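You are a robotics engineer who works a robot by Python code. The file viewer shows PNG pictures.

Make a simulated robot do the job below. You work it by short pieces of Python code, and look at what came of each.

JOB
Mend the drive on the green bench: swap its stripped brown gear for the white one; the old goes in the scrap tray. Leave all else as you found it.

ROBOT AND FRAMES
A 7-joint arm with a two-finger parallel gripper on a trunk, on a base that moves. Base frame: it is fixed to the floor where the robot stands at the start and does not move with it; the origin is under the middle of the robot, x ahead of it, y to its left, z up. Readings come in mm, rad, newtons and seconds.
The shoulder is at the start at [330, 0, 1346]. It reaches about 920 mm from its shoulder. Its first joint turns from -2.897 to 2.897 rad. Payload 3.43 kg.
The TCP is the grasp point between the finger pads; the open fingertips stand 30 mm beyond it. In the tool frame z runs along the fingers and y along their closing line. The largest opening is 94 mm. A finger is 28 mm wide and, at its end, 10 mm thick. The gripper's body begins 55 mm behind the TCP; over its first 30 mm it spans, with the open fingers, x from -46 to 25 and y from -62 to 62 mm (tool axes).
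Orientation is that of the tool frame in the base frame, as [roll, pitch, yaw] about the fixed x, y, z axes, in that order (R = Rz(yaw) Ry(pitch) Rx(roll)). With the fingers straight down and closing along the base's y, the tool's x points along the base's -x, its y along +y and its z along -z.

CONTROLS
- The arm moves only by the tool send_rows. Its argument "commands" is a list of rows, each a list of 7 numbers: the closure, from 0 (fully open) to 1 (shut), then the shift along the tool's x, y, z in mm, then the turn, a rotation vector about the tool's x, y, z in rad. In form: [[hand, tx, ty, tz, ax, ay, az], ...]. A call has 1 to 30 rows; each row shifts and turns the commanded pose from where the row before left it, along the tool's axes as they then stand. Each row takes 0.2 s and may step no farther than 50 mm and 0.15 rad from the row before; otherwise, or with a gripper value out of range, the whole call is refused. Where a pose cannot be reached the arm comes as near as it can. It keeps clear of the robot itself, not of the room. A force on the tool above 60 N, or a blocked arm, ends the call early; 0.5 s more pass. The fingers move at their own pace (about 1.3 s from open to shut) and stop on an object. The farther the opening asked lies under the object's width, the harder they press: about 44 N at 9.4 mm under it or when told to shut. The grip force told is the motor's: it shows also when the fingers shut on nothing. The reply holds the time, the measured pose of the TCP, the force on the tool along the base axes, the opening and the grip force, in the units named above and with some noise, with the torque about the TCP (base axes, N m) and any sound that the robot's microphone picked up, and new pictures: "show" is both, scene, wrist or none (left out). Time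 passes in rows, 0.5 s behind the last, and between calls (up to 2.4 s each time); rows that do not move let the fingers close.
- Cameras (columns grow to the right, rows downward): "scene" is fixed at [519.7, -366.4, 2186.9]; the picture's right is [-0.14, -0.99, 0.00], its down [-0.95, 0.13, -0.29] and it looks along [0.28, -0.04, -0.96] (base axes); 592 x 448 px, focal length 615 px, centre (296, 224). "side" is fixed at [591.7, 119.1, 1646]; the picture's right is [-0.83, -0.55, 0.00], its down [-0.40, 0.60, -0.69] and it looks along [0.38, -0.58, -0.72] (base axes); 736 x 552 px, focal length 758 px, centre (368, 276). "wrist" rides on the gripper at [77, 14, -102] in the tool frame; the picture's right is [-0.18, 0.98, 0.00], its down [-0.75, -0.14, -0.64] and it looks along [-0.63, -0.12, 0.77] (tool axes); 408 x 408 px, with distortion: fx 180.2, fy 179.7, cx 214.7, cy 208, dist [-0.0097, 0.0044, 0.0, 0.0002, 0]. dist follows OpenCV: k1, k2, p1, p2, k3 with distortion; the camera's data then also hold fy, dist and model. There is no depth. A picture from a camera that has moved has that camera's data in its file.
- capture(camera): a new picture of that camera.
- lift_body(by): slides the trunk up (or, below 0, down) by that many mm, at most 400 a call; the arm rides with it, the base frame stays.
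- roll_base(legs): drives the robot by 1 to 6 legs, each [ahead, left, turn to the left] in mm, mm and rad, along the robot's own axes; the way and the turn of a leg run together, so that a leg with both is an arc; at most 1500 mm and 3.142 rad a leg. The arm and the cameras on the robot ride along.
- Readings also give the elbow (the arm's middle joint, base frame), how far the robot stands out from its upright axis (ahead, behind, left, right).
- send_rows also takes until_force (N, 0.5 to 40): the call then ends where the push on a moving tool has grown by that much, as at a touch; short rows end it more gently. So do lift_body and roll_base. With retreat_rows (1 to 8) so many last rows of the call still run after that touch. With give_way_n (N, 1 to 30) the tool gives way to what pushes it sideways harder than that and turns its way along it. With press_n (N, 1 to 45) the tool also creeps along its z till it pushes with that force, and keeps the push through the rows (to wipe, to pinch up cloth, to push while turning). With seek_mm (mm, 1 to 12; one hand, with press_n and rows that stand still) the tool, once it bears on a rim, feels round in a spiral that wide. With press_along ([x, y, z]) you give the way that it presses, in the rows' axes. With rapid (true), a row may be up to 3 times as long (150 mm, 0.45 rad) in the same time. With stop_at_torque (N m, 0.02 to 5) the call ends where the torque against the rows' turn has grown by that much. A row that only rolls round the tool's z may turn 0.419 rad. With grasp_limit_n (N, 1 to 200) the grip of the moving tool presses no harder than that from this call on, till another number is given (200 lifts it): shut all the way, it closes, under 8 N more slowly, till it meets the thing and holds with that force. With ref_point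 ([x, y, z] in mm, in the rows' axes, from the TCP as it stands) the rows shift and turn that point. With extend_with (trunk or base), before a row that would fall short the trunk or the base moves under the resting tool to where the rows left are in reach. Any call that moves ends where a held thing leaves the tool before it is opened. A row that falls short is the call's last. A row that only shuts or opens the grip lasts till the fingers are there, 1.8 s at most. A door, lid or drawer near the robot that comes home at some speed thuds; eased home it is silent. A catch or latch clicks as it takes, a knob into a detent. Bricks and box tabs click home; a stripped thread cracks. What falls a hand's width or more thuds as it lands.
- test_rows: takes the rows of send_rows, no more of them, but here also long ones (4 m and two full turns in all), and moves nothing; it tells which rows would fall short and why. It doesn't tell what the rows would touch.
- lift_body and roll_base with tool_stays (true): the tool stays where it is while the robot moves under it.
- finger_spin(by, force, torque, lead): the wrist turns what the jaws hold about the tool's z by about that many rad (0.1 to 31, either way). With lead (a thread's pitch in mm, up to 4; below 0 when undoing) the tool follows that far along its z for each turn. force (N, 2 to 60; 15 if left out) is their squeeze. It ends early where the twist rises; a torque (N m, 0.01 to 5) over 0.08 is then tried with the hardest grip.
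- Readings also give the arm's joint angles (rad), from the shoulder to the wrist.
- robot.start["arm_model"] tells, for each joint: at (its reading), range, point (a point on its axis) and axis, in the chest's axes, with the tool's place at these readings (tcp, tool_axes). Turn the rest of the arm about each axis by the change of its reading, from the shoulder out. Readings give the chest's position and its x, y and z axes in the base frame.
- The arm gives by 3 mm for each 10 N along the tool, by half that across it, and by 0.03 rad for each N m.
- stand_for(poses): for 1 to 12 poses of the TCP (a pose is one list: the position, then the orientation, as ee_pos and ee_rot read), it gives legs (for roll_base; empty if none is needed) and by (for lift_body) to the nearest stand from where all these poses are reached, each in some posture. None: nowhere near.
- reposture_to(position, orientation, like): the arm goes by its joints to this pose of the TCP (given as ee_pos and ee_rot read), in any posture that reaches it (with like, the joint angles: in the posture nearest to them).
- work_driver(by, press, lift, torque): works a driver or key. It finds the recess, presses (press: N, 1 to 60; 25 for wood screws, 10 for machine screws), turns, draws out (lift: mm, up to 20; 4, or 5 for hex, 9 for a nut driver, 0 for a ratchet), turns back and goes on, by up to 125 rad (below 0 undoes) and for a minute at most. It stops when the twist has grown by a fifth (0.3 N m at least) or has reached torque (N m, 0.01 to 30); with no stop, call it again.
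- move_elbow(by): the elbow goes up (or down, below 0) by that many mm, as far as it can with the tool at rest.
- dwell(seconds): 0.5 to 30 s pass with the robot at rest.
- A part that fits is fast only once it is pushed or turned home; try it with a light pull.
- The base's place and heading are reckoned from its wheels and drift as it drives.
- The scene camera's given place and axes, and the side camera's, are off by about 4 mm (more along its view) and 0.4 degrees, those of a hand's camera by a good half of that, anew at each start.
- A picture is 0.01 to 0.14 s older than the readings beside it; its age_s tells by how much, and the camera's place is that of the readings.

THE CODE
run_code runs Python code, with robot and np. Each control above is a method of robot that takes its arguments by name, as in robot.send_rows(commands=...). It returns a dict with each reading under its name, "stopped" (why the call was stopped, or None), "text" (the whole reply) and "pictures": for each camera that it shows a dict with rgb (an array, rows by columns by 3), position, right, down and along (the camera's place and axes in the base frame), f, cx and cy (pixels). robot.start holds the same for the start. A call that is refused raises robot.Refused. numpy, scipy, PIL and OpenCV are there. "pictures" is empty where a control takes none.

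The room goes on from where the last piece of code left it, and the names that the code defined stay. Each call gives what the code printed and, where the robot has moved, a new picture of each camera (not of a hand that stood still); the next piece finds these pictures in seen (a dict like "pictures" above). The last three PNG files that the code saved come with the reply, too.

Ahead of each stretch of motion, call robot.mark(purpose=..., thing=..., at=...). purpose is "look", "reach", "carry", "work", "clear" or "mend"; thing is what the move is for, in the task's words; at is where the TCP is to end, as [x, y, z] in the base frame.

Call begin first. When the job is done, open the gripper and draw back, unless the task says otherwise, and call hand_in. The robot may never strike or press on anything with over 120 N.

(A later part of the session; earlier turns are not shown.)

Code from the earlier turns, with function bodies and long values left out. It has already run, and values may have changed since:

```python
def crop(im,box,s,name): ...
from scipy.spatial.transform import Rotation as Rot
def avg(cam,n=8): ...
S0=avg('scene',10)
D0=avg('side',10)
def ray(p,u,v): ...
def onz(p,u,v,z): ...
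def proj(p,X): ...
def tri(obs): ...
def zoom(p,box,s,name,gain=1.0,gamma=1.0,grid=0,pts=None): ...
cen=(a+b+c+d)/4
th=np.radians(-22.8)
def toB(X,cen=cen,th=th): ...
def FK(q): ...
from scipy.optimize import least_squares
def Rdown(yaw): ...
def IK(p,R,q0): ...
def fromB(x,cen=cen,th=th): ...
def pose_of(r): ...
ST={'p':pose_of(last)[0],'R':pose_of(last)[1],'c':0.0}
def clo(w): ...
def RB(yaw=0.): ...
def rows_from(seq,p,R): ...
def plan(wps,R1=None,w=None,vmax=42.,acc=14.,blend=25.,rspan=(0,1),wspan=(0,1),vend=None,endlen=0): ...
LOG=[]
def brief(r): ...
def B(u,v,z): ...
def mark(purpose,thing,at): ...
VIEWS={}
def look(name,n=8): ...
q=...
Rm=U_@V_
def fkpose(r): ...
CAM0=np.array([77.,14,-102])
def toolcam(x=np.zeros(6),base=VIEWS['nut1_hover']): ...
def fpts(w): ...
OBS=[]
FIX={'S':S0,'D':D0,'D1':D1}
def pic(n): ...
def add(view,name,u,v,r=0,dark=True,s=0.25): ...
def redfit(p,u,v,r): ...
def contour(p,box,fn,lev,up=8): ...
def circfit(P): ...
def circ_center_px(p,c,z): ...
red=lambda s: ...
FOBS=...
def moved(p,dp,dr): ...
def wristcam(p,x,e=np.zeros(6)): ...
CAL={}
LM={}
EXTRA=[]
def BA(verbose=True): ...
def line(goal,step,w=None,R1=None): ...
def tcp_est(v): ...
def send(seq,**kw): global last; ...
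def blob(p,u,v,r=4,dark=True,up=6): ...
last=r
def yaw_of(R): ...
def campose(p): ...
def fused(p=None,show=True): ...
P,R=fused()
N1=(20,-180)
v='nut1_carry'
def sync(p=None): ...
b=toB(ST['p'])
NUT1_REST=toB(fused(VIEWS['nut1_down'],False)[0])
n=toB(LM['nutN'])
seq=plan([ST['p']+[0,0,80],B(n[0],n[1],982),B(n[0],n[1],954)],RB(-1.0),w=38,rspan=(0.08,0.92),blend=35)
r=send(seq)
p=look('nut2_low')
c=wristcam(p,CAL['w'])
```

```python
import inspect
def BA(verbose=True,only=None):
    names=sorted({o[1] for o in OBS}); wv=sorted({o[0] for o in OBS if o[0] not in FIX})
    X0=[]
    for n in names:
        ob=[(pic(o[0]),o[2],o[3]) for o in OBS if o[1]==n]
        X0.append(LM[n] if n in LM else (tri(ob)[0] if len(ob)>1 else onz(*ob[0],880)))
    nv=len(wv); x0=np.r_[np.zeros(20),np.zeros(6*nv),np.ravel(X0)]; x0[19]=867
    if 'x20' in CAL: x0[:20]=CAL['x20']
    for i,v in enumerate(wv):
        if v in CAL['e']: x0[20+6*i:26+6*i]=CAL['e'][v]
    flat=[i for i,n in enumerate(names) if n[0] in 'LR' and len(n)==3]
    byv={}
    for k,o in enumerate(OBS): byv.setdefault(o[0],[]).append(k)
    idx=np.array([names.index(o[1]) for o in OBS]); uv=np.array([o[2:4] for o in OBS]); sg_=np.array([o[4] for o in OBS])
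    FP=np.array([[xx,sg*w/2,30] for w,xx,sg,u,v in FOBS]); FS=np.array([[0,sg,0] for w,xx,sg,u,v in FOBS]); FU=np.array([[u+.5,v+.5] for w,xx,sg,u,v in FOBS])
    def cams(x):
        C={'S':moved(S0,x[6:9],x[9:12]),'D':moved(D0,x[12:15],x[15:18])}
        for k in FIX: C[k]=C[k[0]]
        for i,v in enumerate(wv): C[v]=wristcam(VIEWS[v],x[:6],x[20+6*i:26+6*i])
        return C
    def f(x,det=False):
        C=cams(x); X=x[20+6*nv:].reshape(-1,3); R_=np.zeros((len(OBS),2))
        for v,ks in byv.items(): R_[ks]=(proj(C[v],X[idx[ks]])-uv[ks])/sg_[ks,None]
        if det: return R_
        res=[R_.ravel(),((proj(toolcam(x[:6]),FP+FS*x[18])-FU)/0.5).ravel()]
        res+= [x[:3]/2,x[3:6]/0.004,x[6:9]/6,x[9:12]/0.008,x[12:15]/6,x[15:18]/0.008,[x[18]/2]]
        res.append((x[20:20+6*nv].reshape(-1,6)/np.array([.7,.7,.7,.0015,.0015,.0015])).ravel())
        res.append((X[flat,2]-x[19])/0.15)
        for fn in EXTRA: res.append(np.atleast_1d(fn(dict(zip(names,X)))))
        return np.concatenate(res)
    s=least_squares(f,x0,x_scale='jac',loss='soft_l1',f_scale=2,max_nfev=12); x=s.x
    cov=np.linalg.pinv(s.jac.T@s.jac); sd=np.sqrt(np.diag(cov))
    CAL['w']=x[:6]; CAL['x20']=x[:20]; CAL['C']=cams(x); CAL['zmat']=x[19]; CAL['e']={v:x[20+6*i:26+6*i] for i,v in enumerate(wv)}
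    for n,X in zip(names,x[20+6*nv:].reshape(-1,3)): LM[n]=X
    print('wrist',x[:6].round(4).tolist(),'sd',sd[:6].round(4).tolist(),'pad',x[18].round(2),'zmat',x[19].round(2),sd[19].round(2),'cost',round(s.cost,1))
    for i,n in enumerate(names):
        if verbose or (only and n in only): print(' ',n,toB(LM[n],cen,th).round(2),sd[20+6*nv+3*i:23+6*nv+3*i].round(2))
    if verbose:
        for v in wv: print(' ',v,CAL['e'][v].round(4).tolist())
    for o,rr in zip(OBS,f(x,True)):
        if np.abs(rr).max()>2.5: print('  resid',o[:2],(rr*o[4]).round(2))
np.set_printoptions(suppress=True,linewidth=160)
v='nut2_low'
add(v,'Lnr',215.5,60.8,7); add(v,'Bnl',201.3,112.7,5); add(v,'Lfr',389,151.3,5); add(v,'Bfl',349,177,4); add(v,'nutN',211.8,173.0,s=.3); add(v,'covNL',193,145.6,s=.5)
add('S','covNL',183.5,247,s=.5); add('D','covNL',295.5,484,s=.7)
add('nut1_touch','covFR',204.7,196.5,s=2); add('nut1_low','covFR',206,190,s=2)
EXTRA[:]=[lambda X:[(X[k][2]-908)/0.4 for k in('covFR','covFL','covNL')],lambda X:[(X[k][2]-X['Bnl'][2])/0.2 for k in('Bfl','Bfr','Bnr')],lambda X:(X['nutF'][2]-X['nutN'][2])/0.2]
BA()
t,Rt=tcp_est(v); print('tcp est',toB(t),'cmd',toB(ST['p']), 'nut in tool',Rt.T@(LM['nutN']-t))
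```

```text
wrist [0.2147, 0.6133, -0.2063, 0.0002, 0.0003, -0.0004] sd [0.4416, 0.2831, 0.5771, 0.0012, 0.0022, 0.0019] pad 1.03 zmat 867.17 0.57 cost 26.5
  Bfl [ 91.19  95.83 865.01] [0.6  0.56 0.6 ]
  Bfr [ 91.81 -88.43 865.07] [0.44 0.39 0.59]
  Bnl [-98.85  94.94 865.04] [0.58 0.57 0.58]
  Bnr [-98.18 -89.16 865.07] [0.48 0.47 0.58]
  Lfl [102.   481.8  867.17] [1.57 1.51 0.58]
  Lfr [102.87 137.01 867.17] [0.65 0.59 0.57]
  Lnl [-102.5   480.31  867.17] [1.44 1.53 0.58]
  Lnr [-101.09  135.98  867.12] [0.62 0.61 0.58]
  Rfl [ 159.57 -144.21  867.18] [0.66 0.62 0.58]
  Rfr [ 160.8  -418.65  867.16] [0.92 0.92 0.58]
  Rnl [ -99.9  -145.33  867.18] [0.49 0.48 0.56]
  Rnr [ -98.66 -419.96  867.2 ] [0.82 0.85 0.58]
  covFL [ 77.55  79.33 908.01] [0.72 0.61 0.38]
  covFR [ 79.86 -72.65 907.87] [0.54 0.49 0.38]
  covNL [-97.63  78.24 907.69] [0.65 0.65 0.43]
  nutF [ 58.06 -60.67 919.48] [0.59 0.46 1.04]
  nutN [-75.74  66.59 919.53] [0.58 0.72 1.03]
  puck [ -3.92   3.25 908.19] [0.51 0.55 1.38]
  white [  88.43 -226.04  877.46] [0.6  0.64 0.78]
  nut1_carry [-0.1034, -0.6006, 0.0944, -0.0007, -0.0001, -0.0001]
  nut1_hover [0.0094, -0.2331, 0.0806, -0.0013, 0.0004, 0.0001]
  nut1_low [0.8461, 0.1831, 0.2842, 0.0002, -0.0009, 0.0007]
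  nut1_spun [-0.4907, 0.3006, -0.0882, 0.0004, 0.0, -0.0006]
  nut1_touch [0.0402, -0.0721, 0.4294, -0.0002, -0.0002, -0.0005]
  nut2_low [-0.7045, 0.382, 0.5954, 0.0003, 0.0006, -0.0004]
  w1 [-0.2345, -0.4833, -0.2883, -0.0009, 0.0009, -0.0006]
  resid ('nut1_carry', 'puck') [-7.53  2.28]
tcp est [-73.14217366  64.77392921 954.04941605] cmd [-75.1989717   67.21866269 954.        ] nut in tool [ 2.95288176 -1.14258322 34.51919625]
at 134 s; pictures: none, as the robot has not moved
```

```python
OBS[:]=[o for o in OBS if not(o[0]=='nut1_carry' and o[1]=='puck')]
tc=toolcam(CAL['w']); print('first nut, held:',onz(tc,213.5+.5,185.7+.5,19.8))
t,Rt=tcp_est('nut2_low')
ST['p']=t.copy()
g=np.r_[LM['nutN'][:2],939.0]
r=send(line(g+[0,0,6],3.5,w=32)+[(g+[0,0,3],RB(-1.0),clo(30)),(g+[0,0,1],RB(-1.0),clo(28)),(g,RB(-1.0),clo(27)),(g,RB(-1.0),1.0)],grasp_limit_n=15)
p=look('nut2_grip'); fused(p)
zoom(p,(165,140,265,225),12,'a.png',2.2,0.7,grid=5)
```

```text
first nut, held: [-0.60941551 -0.51487623 19.8       ]
t 136.4 B [-77.15  66.94 939.7 ] rot [-0.0061  0.0026 -0.9987] cmd-meas [ 1.41 -0.34 -0.7 ] w 21.5 g 12.7 F [-0.3, 1.0, -0.4] T [-0.02, -0.05, -0.01] stopped None
    joints allow a turn about the tool's z of: [0.873, -3.665]
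   cam [-75.7   67.48 939.45] [-0.0019  0.004   0.    ] yaw -0.9987
   ee [-77.15  66.94 939.7 ] [-0.0039  0.005   0.0001] yaw -0.9987
   fk [-76.93  66.87 939.57] [-0.0023  0.0023 -0.0004] yaw -0.9987
   cmd [-75.74  66.59 939.  ] [ 0.      0.     -0.0013] yaw -0.9987
at 136 s; pictures: scene, wrist, side, a.png
```

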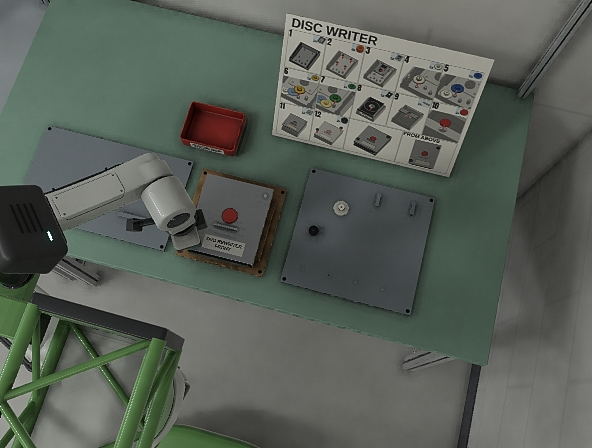

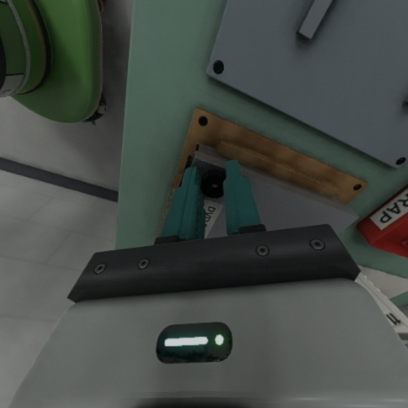

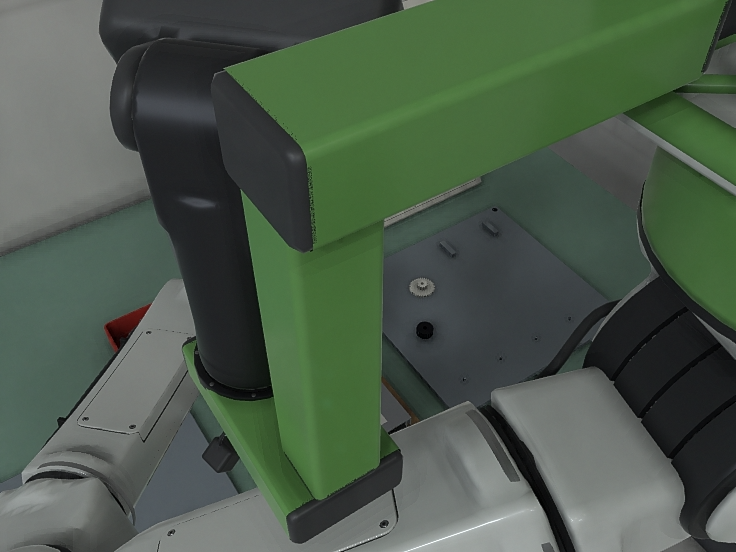

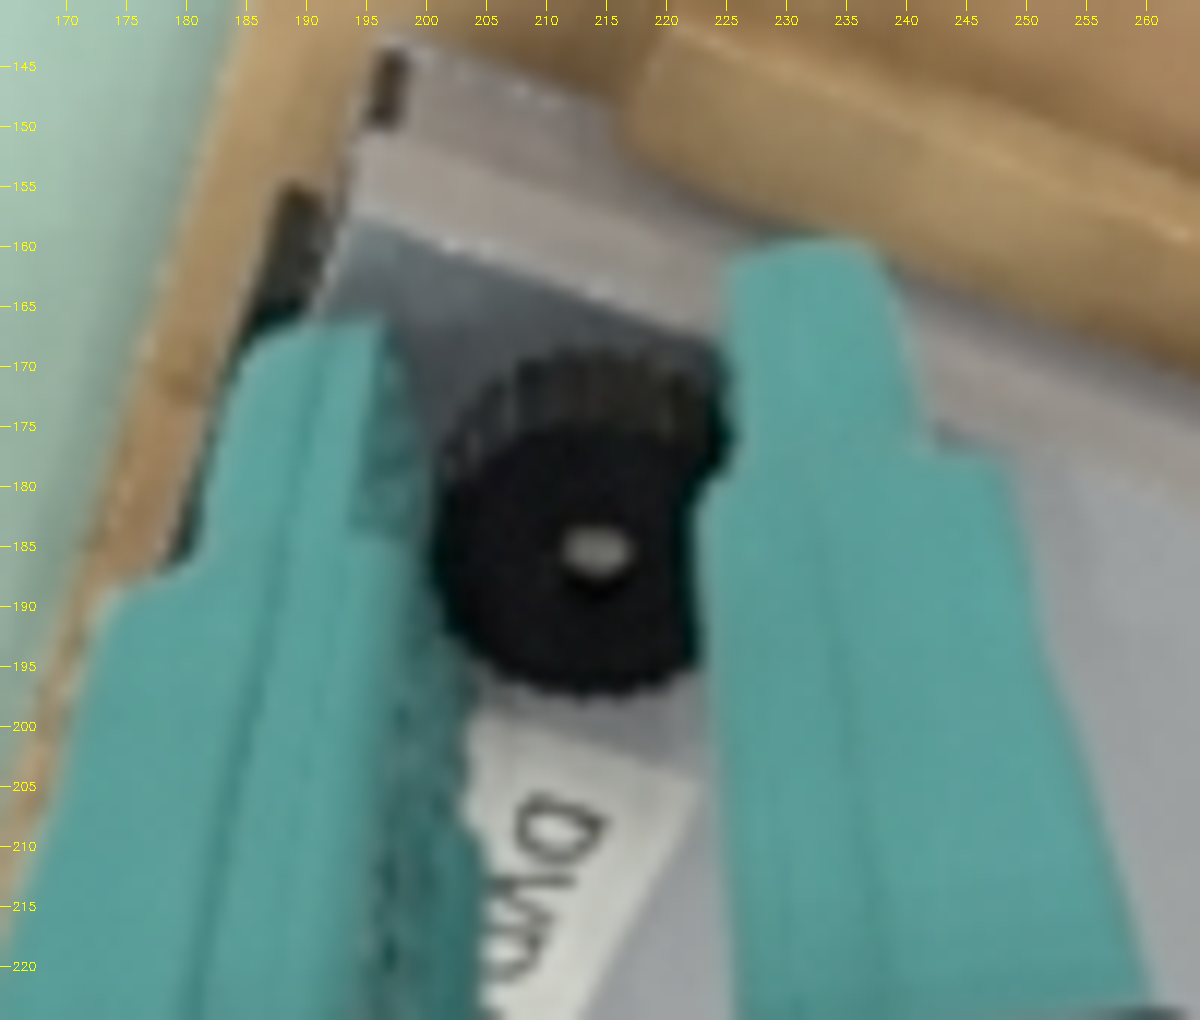

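```python
v='nut2_grip'; add(v,'Lnr',218.7,67,7); add(v,'Bnl',203,121,5); add(v,'Lfr',401.3,161,5); add(v,'Bfl',357.5,187,4); add(v,'nutN',214,186.4,s=.3); add(v,'covNL',193.7,157.2,s=.5)
mark('work',"near thumb nut of the drive's cover",ST['p']+[0,0,9])
for k in range(3):
    r=robot.finger_spin(by=-31,force=20,torque=0.6,lead=-0.8); last=r; LOG.append(r); brief(r); print(toB(r['elbow']),r['joint angles'])
    if r['stopped']: break
p=look('nut2_off'); fused(p)
zoom(p,(165,140,265,225),12,'a.png',2.2,0.7,grid=5)
```

```text
t 206.2 B [-75.73  67.43 942.4 ] rot [-0.0038  0.0141  2.3405] cmd-meas [-0.02 -0.83 -3.4 ] w 33.5 g 0.1 F [-0.1, -0.3, 0.1] T [0.02, -0.03, -0.03] stopped None
    mean force: [0.33, -0.2, 0.26]
    fingers rolled: -19.024
    strokes: 7
[-370.092314    177.77818263 1033.        ] [-1.651, 0.581, 1.546, 2.094, -0.663, -2.009, -2.553]
t 259.0 B [-75.96  68.74 950.4 ] rot [-0.0077  0.0067  2.3505] cmd-meas [  0.21  -2.15 -11.4 ] w 20.4 g 16.8 F [-1.5, -0.2, 0.0] T [-0.03, 0.0, -0.01] stopped it has come off its thread and is still held
    fingers rolled: -12.566
    strokes: 5
    stopped: it has come off its thread and is still held
[-366.84172461  178.81917668 1038.2       ] [-1.632, 0.602, 1.532, 2.101, -0.686, -2.014, -2.587]
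   cam [-75.01  68.75 948.77] [-0.009 -0.003 -0.   ] yaw 2.3509
   ee [-75.96  68.74 950.4 ] [-0.0072 -0.0035 -0.0004] yaw 2.3509
   fk [-77.49  68.46 950.22] [-0.0091 -0.0029  0.0008] yaw 2.3509
   cmd [-75.74  66.59 939.  ] [0.     0.     2.9322] yaw 2.3509
at 259 s; pictures: scene, wrist, side, a.png
```

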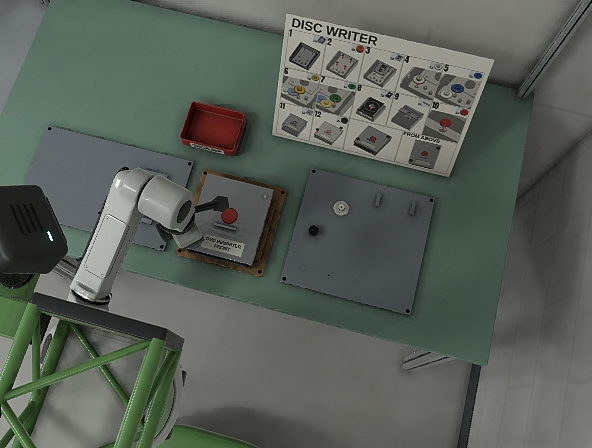

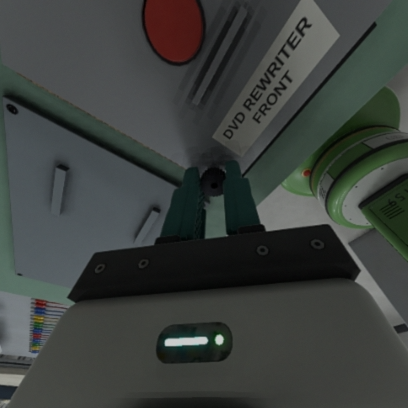

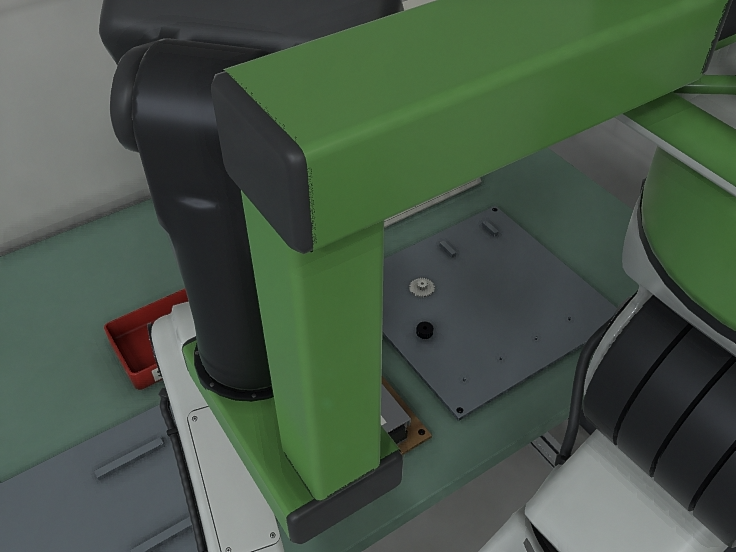

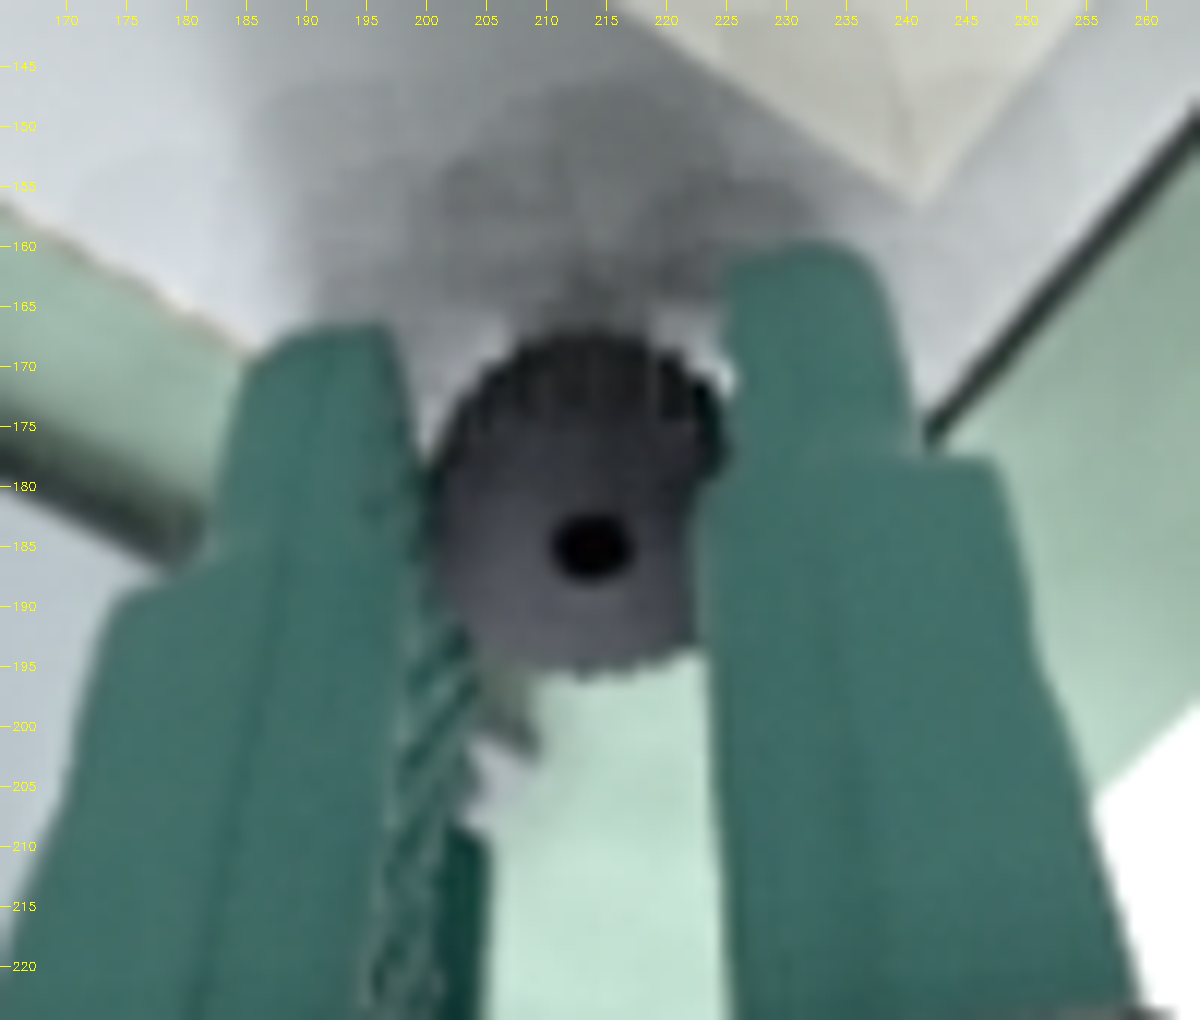

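```python
sync(VIEWS['nut2_off']); ST['c']=1.0
N2=(18,-238)
mark('carry',"near thumb nut of the drive's cover",B(*N2,900))
seq=plan([ST['p']+[0,0,35],B(*N2,975),B(*N2,906)],RB(0.0),rspan=(0.05,0.93),blend=35)
print(len(seq),robot.test_rows(commands=rows_from(seq,ST['p'],ST['R']))['text'])
r=send(seq)
r=send(line(ST['p']+[0,0,-10],1.2),until_force=2.5); print(toB(r['elbow']),r['joint angles'])
p=look('nut2_down'); P,R=fused(p); NUT2_REST=toB(P)
zoom(p,(0,0,408,260),3.3,'b.png',1.6,grid=20,pts=proj(wristcam(p,CAL['w']),[LM[k] for k in LM])-.5)
q=VIEWS['nut2_off']
zoom(q,(130,0,270,120),9,'a.png',1.6,grid=10)
zoom(q,(0,60,180,290),5,'c.png',1.6,grid=10,pts=proj(wristcam(q,CAL['w']),[LM[k] for k in LM])-.5)
```

```text
22 every row is in reach
t 263.7 B [  17.77 -239.64  906.6 ] rot [-0.0012  0.0038 -0.0007] cmd-meas [ 0.23  1.64 -0.6 ] w 20.4 g 16.1 F [-0.2, -0.3, -1.0] T [0.01, 0.04, 0.01] stopped None
    joints allow a turn about the tool's z of: [4.189, -2.443]
t 265.5 B [  17.53 -237.78  901.5 ] rot [-0.0031  0.0045 -0.0007] cmd-meas [ 0.47 -0.22  0.  ] w 20.4 g 16.0 F [-0.3, -1.2, 1.1] T [-0.01, -0.03, -0.01] stopped stopped in row 7: the force on the tool changed by as much as was asked; the commanded pose now lies on the row's line, as far along as the tool got
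    joints allow a turn about the tool's z of: [4.189, -2.443]
    stopped in row 7: the force on the tool changed by as much as was asked; the commanded pose now lies on the row's line, as far along as the tool got
[ -85.51012297   71.341598   1161.7       ] [-0.447, 1.073, 1.686, 1.539, -1.075, -1.452, -1.154]
   cam [  18.44 -236.8   900.52] [-0.0041  0.0022  0.    ] yaw -0.0026
   ee [  17.53 -237.78  901.5 ] [-0.0031  0.0046  0.002 ] yaw -0.0026
   fk [  18.53 -236.73  901.58] [-0.0024  0.0018  0.0036] yaw -0.0026
   cmd [  18.  -238.   901.5] [ 0.     -0.      0.0026] yaw -0.0026
Traceback (most recent call last):
  File "code26", line 10, in <module>
    zoom(p,(0,0,408,260),3.3,'b.png',1.6,grid=20,pts=proj(wristcam(p,CAL['w']),[LM[k] for k in LM])-.5)
    ~~~~^^^^^^^^^^^^^^^^^^^^^^^^^^^^^^^^^^^^^^^^^^^^^^^^^^^^^^^^^^^^^^^^^^^^^^^^^^^^^^^^^^^^^^^^^^^^^^^
  File "code2", line 42, in zoom
    cv2.circle(a,(int(round((u-x0+.5)*s)),int(round((v-y0+.5)*s))),2,(0,255,255),-1)
    ~~~~~~~~~~^^^^^^^^^^^^^^^^^^^^^^^^^^^^^^^^^^^^^^^^^^^^^^^^^^^^^^^^^^^^^^^^^^^^^^
cv2.error: OpenCV(4.12.0) :-1: error: (-5:Bad argument) in function 'circle'
> Overload resolution failed:
>  - Can't parse 'center'. Sequence item with index 0 has a wrong type
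>  - Can't parse 'center'. Sequence item with index 0 has a wrong type
at 266 s; pictures: scene, wrist, side
```

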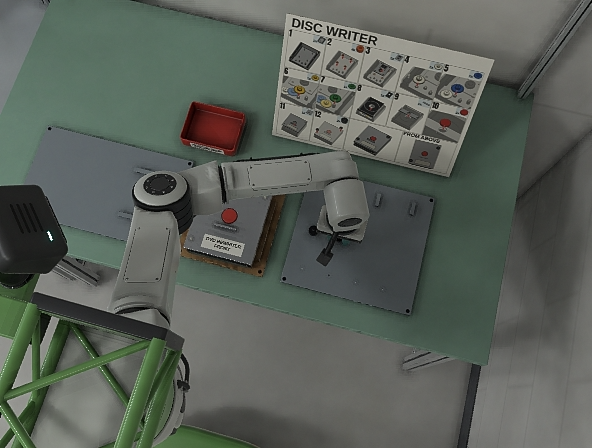

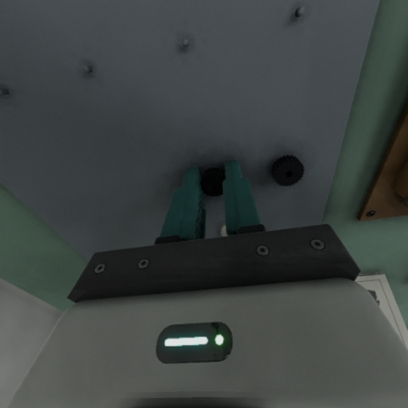

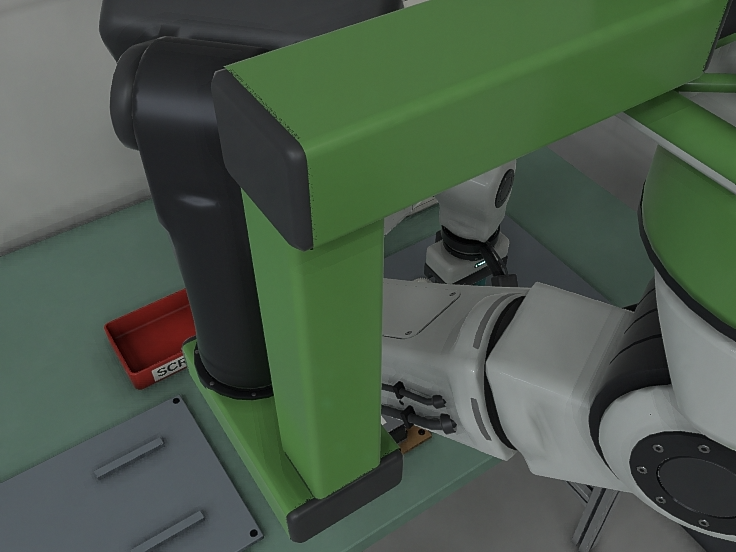

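```python
_zoom=zoom
def zoom(p,box,s,name,gain=1.0,gamma=1.0,grid=0,pts=None):
    if pts is not None:
        pts=np.atleast_2d(pts); pts=pts[np.all(np.abs(pts)<2000,1)]
        if len(pts)==0: pts=None
    _zoom(p,box,s,name,gain,gamma,grid,pts)
p=VIEWS['nut2_down']
zoom(p,(0,0,408,260),3.3,'b.png',1.6,grid=20,pts=proj(wristcam(p,CAL['w']),[LM[k] for k in LM])-.5)
q=VIEWS['nut2_off']
zoom(q,(130,0,270,120),9,'a.png',1.6,grid=10)
zoom(q,(0,60,180,290),5,'c.png',1.6,grid=10,pts=proj(wristcam(q,CAL['w']),[LM[k] for k in LM])-.5)
```

```text
at 266 s; pictures: b.png, a.png, c.png
```

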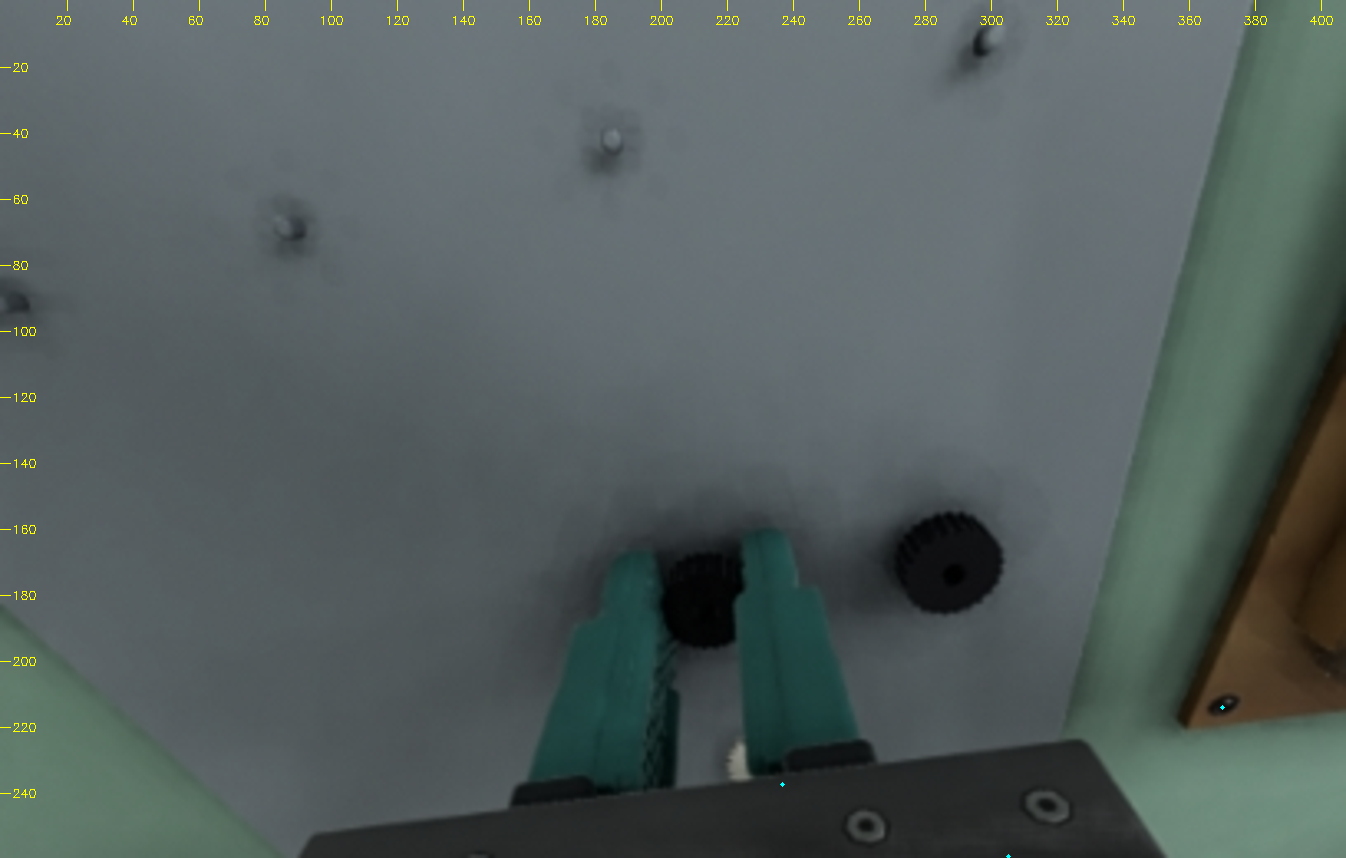

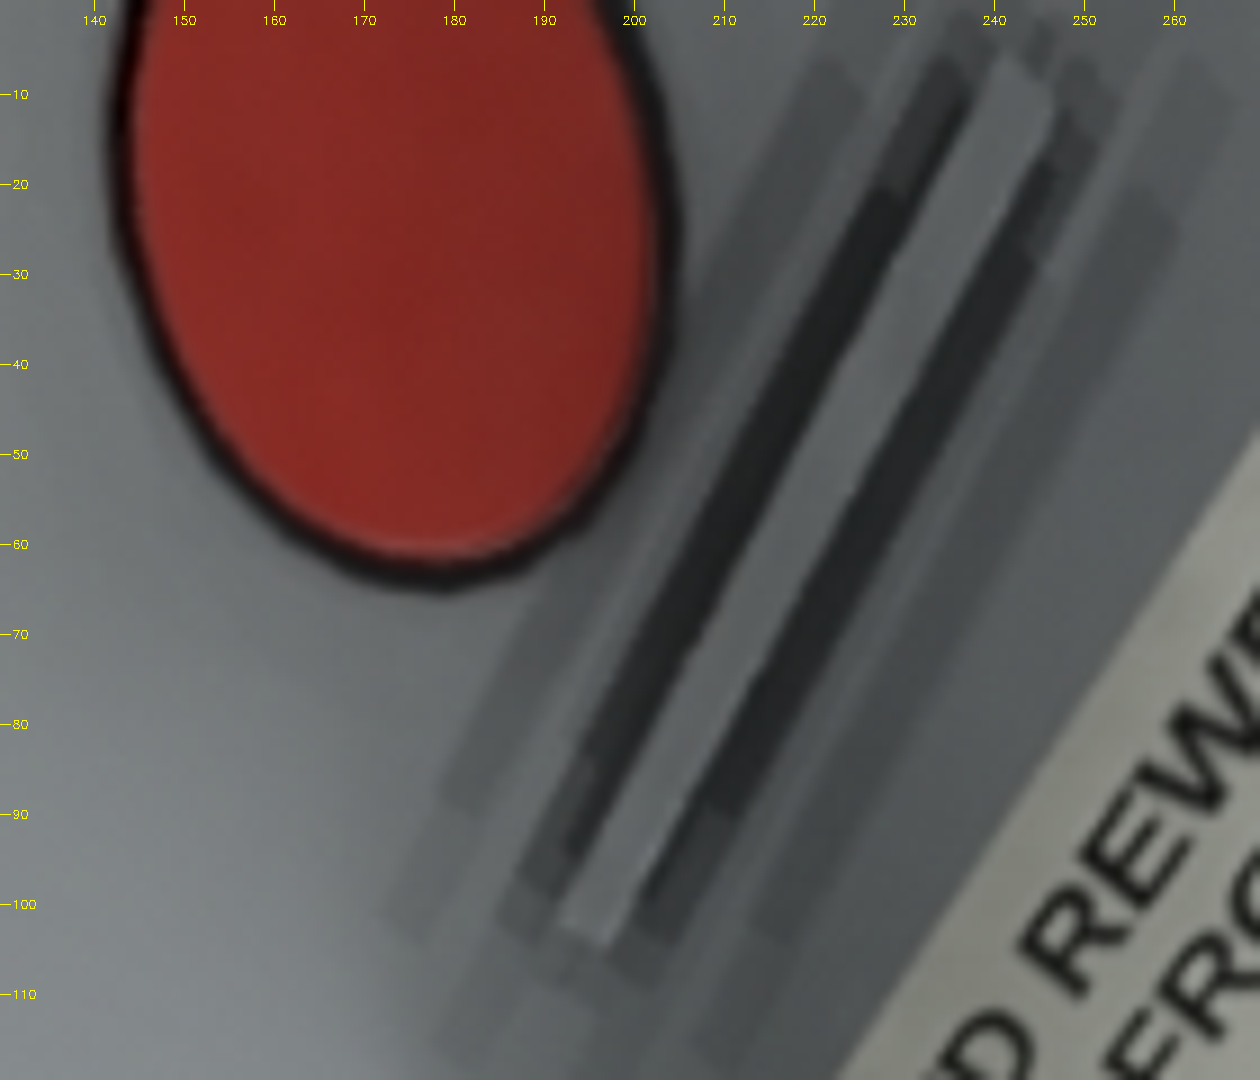

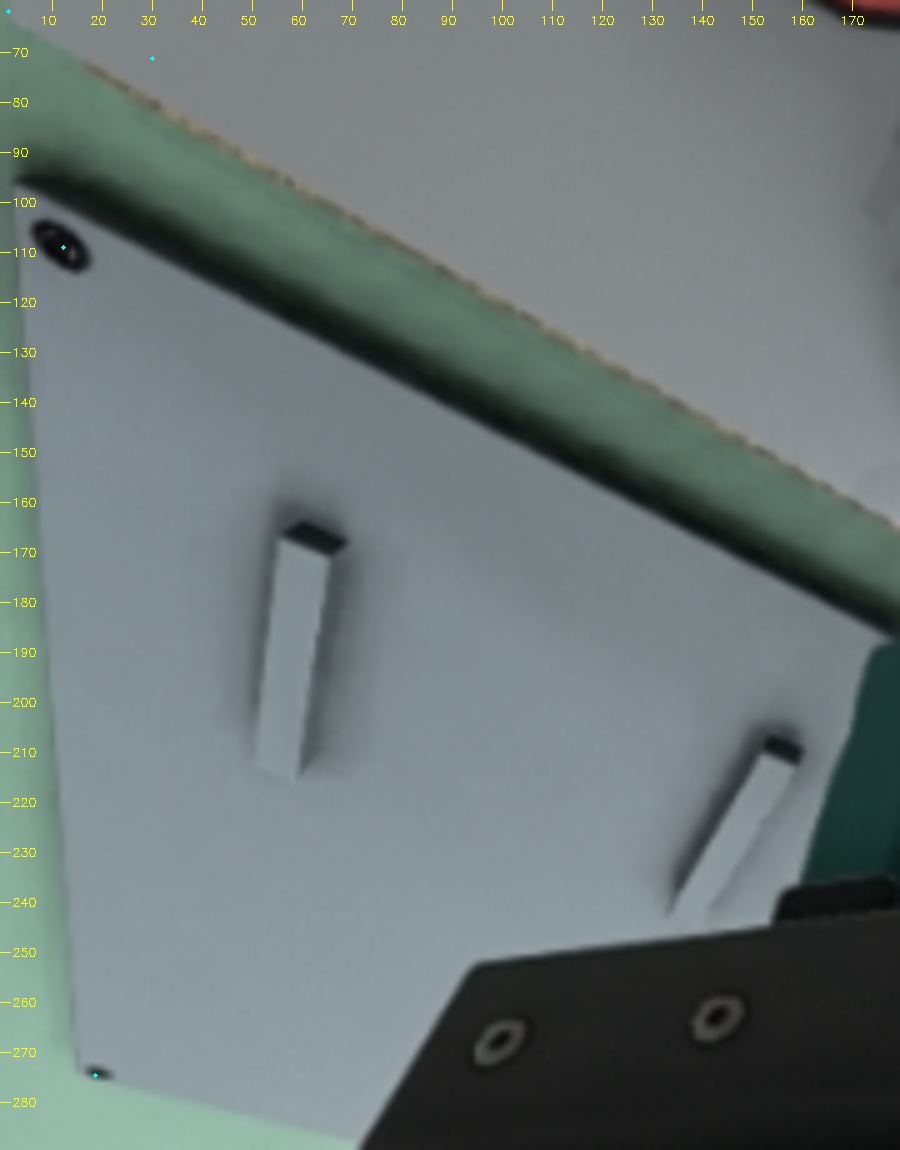

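```python
add('nut2_off','Lfr',11.8,108.7,6); add('nut2_off','Lfl',18.7,274,3); add('nut2_down','Bfr',370.3,213.3,5)
add('nut2_off','ribRB',241,5.5,s=.6); add('nut2_off','ribRF',247,10.5,s=.6); add('nut1_hover','ribRF',250.7,13.5,s=.5); add('nut1_hover','ribRB',251,20.3,s=.5)
add('nut2_down','pin1',300.7,10.3,s=.6); add('nut2_down','pin2',185,41.7,s=.5); add('nut1_carry','pin1',304.7,87,s=.6); add('nut1_hover','pin1',62.3,16.3,s=.6);add('nut1_hover','pin2',3.7,34,s=.8)
BA(False,only=['ribRB','ribRF','pin1','pin2','puck','nutF','nutN','covFL','covFR','covNL','white'])
c=CAL['C']['nut2_off']; zr=LM['ribRB'][2]
for u,w in((241,5.5),(247,10.5),(191.5,101.8),(197,105)): print('rib',toB(onz(c,u+.5,w+.5,zr)).round(1))
for z,pts in((868,[(59,163.3),(69,167.5),(154.5,206),(160,209.5)]),(876,[(55.5,166.5),(65.5,170.5),(50.7,213),(59,216),(152,210),(158.5,213)])):
    print(z,[toB(onz(c,u+.5,w+.5,z)).round(1).tolist() for u,w in pts])
c=CAL['C']['nut2_low']; print([toB(onz(c,u+.5,w+.5,876)).round(1).tolist() for u,w in((289,28.5),(300.5,34.5))])
c=CAL['C']['nut2_down']; print([toB(onz(c,u+.5,w+.5,LM['pin1'][2])).round(1).tolist() for u,w in((85.7,67.7),(1,90))], toB(onz(c,289.2,174,880)))
```

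```text
wrist [0.2396, 1.1071, -0.0856, 0.0014, -0.0003, 0.0017] sd [0.3537, 0.2443, 0.4908, 0.001, 0.0016, 0.0016] pad 1.01 zmat 867.22 0.52 cost 21.5
  covFL [ 77.77  79.22 908.03] [0.66 0.55 0.38]
  covFR [ 79.79 -72.49 907.86] [0.49 0.45 0.38]
  covNL [-97.29  78.5  908.  ] [0.48 0.51 0.38]
  nutF [ 57.45 -60.35 920.59] [0.52 0.42 0.94]
  nutN [-75.54  67.14 920.63] [0.42 0.62 0.93]
  pin1 [ -68.18 -176.43  870.38] [0.42 0.47 0.94]
  pin2 [ -67.88 -236.39  871.27] [0.61 0.61 1.47]
  puck [ -3.7    3.46 908.24] [0.45 0.49 1.4 ]
  ribRB [-31.09 -20.84 917.89] [0.39 0.37 1.72]
  ribRF [-34.51 -21.04 918.45] [0.4  0.37 1.72]
  white [  88.04 -225.65  877.44] [0.53 0.59 0.72]
  resid ('w1', 'nutF') [1.55 0.84]
rib [-31.  -20.8 917.9]
rib [-34.6 -21.2 917.9]
rib [-31.3  29.9 917.9]
rib [-35.2  29.5 917.9]
868 [[61.3, 173.4, 868.0], [51.4, 172.8, 868.0], [-49.8, 171.6, 868.0], [-58.2, 173.2, 868.0]]
876 [[60.0, 172.3, 876.0], [50.5, 171.6, 876.0], [59.2, 251.9, 876.0], [49.6, 251.8, 876.0], [-48.9, 172.4, 876.0], [-57.9, 172.5, 876.0]]
[[-59.1, 172.6, 876.0], [-49.5, 173.2, 876.0]]
[[-68.1, -296.8, 870.4], [-68.1, -355.9, 870.4]] [  19.65830303 -178.89406201  880.        ]
at 266 s; pictures: none, as the robot has not moved
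```

```python
Y0=0.004; YL=Y0-np.pi/2
mark('clear',"near thumb nut of the drive's cover",ST['p']+[0,0,40])
r=send([(ST['p'],ST['R'],clo(32))])
mark('reach',"the drive's cover, by its rib",B(-33,4.3,939.5))
seq=plan([ST['p']+[0,0,75],B(-33,4.3,978),B(-33,4.3,958)],RB(YL),w=17,rspan=(0.08,0.92),wspan=(0.25,0.9),blend=35)
print(len(seq),robot.test_rows(commands=rows_from(seq,ST['p'],ST['R']))['text'])
r=send(seq); print(toB(r['elbow']),r['joint angles'])
p=look('cov_low'); fused(p)
c=wristcam(p,CAL['w'])
zoom(p,(165,110,265,225),9,'a.png',2.2,0.7,grid=5,pts=proj(c,[B(-31.3,29.9,918),B(-35.2,29.5,918),LM['ribRB'],LM['ribRF']])-.5)
zoom(p,(0,0,408,260),3.3,'b.png',1.6,grid=20,pts=proj(c,[LM[k] for k in LM])-.5)
```

```text
t 266.5 B [  18.22 -236.84  901.1 ] rot [-0.0031  0.0045 -0.0007] cmd-meas [-0.22 -1.16  0.4 ] w 31.5 g 0.0 F [0.2, 0.2, 0.2] T [0.04, 0.02, -0.02] stopped None
    mean force: [0.13, -0.28, 0.5]
    joints allow a turn about the tool's z of: [4.189, -2.443]
16 every row is in reach
t 270.6 B [-32.06   5.62 959.1 ] rot [ 0.0001 -0.0031 -1.5697] cmd-meas [-0.94 -1.32 -1.1 ] w 18.0 g 0.0 F [-0.5, -0.5, -1.2] T [0.0, 0.0, 0.0] stopped None
    joints allow a turn about the tool's z of: [0.524, -4.014]
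[-195.5662123  272.5119666 1263.5      ] [-1.093, 1.403, 1.955, 1.951, -1.262, -1.283, 0.632]
   cam [-31.29   3.72 957.76] [-0.0025 -0.0001 -0.    ] yaw -1.5721
   ee [-32.06   5.62 959.1 ] [-0.0019 -0.002   0.0025] yaw -1.5721
   fk [-32.1    4.52 959.05] [-0.0029  0.      0.0026] yaw -1.5721
   cmd [-33.    4.3 958. ] [-0.      0.      0.0053] yaw -1.5721
at 271 s; pictures: scene, wrist, side, a.png, b.png
```

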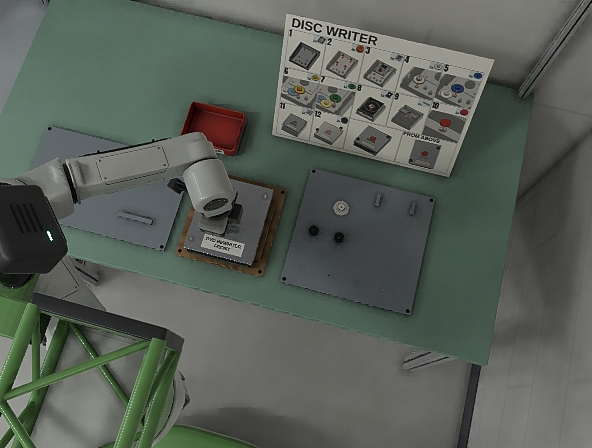

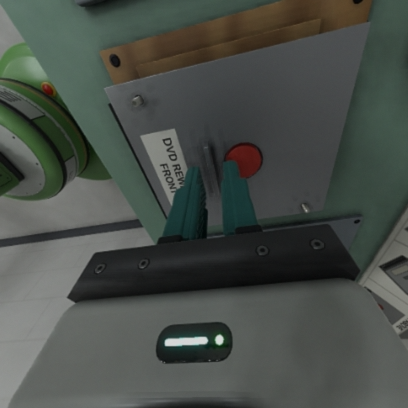

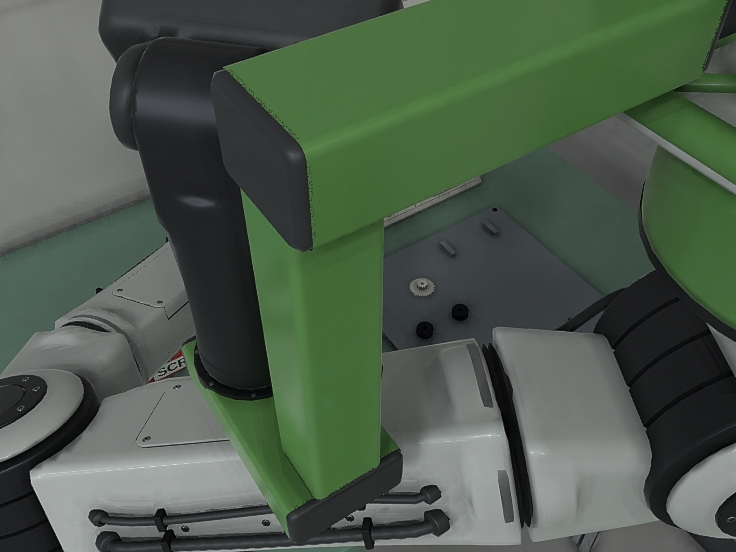

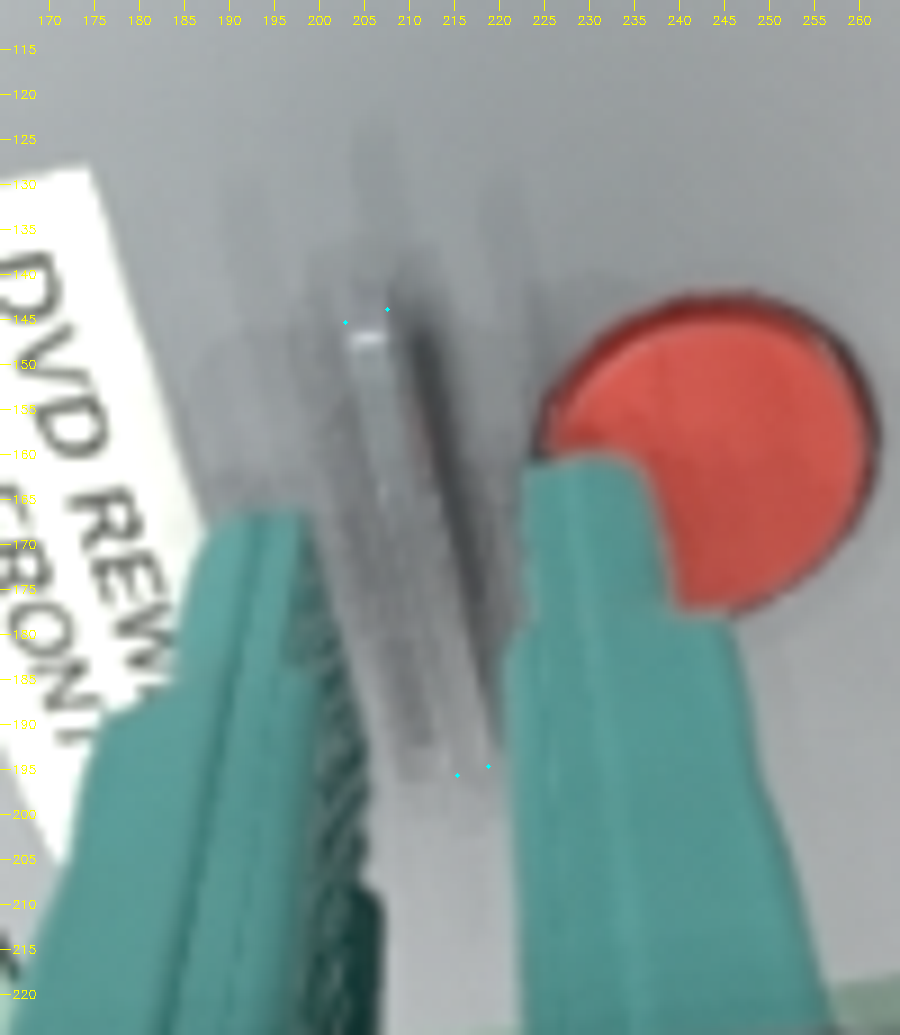

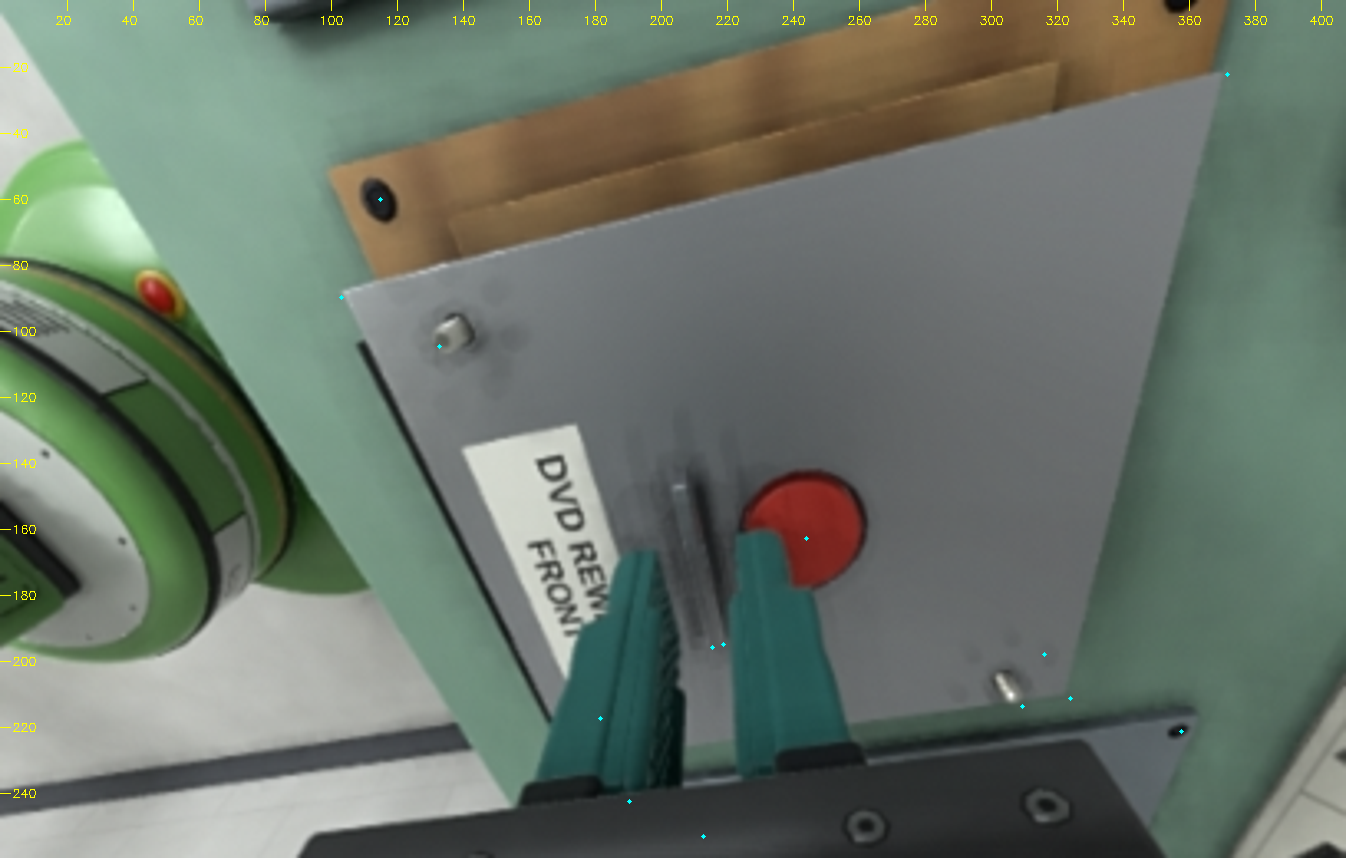

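```python
v='cov_low'; p=VIEWS[v]
add(v,'Bnl',114.5,60,6); add(v,'Rfl',356.7,221,3); add(v,'covNL',103.3,87.7,s=.5); add(v,'covFL',370.3,21.3,s=.6); add(v,'covFR',323.2,210,s=.7)
BA(False,only=['puck','nutF','nutN','covFL','covFR','covNL'])
t,Rt=tcp_est(v); print('tcp est',toB(t),'cmd',toB(ST['p']),Rot.from_matrix(Rt@RB(YL).T).as_rotvec())
zoom(p,(120,85,155,118),25,'a.png',1.5,grid=5)
zoom(p,(290,192,322,222),25,'b.png',1.5,grid=5)
c=CAL['C'][v]
for z in (908,909,910,911):
    print(z,[toB(onz(c,u+.5,w+.5,z)).round(1).tolist() for u,w in((244.5,144.7),(261,159),(244,177.3))])
```

```text
wrist [0.213, 1.1494, -0.2981, 0.0015, 0.0004, 0.0018] sd [0.3344, 0.2391, 0.4482, 0.001, 0.0015, 0.0016] pad 1.05 zmat 867.38 0.45 cost 28.5
  covFL [ 77.87  79.63 907.99] [0.53 0.45 0.37]
  covFR [ 79.78 -72.34 907.77] [0.44 0.44 0.38]
  covNL [-97.1   78.83 908.04] [0.46 0.44 0.36]
  nutF [ 57.38 -60.32 920.72] [0.51 0.41 0.91]
  nutN [-75.54  67.15 920.76] [0.4  0.61 0.9 ]
  puck [ -3.78   3.55 908.3 ] [0.44 0.48 1.37]
  resid ('w1', 'nutF') [1.58 0.86]
  resid ('cov_low', 'covNL') [-0.24  1.37]
tcp est [-31.0653881    3.7078869  958.30559752] cmd [-33.    4.3 958. ] [-0.00207946 -0.00059817 -0.00518209]
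908 [[-1.3, 19.5, 908.0], [12.3, 3.6, 908.0], [-4.3, -12.5, 908.0]]
909 [[-1.4, 19.9, 909.0], [12.1, 4.2, 909.0], [-4.4, -11.9, 909.0]]
910 [[-1.5, 20.3, 910.0], [11.9, 4.7, 910.0], [-4.5, -11.3, 910.0]]
911 [[-1.6, 20.7, 911.0], [11.7, 5.2, 911.0], [-4.6, -10.6, 911.0]]
at 271 s; pictures: a.png, b.png
```

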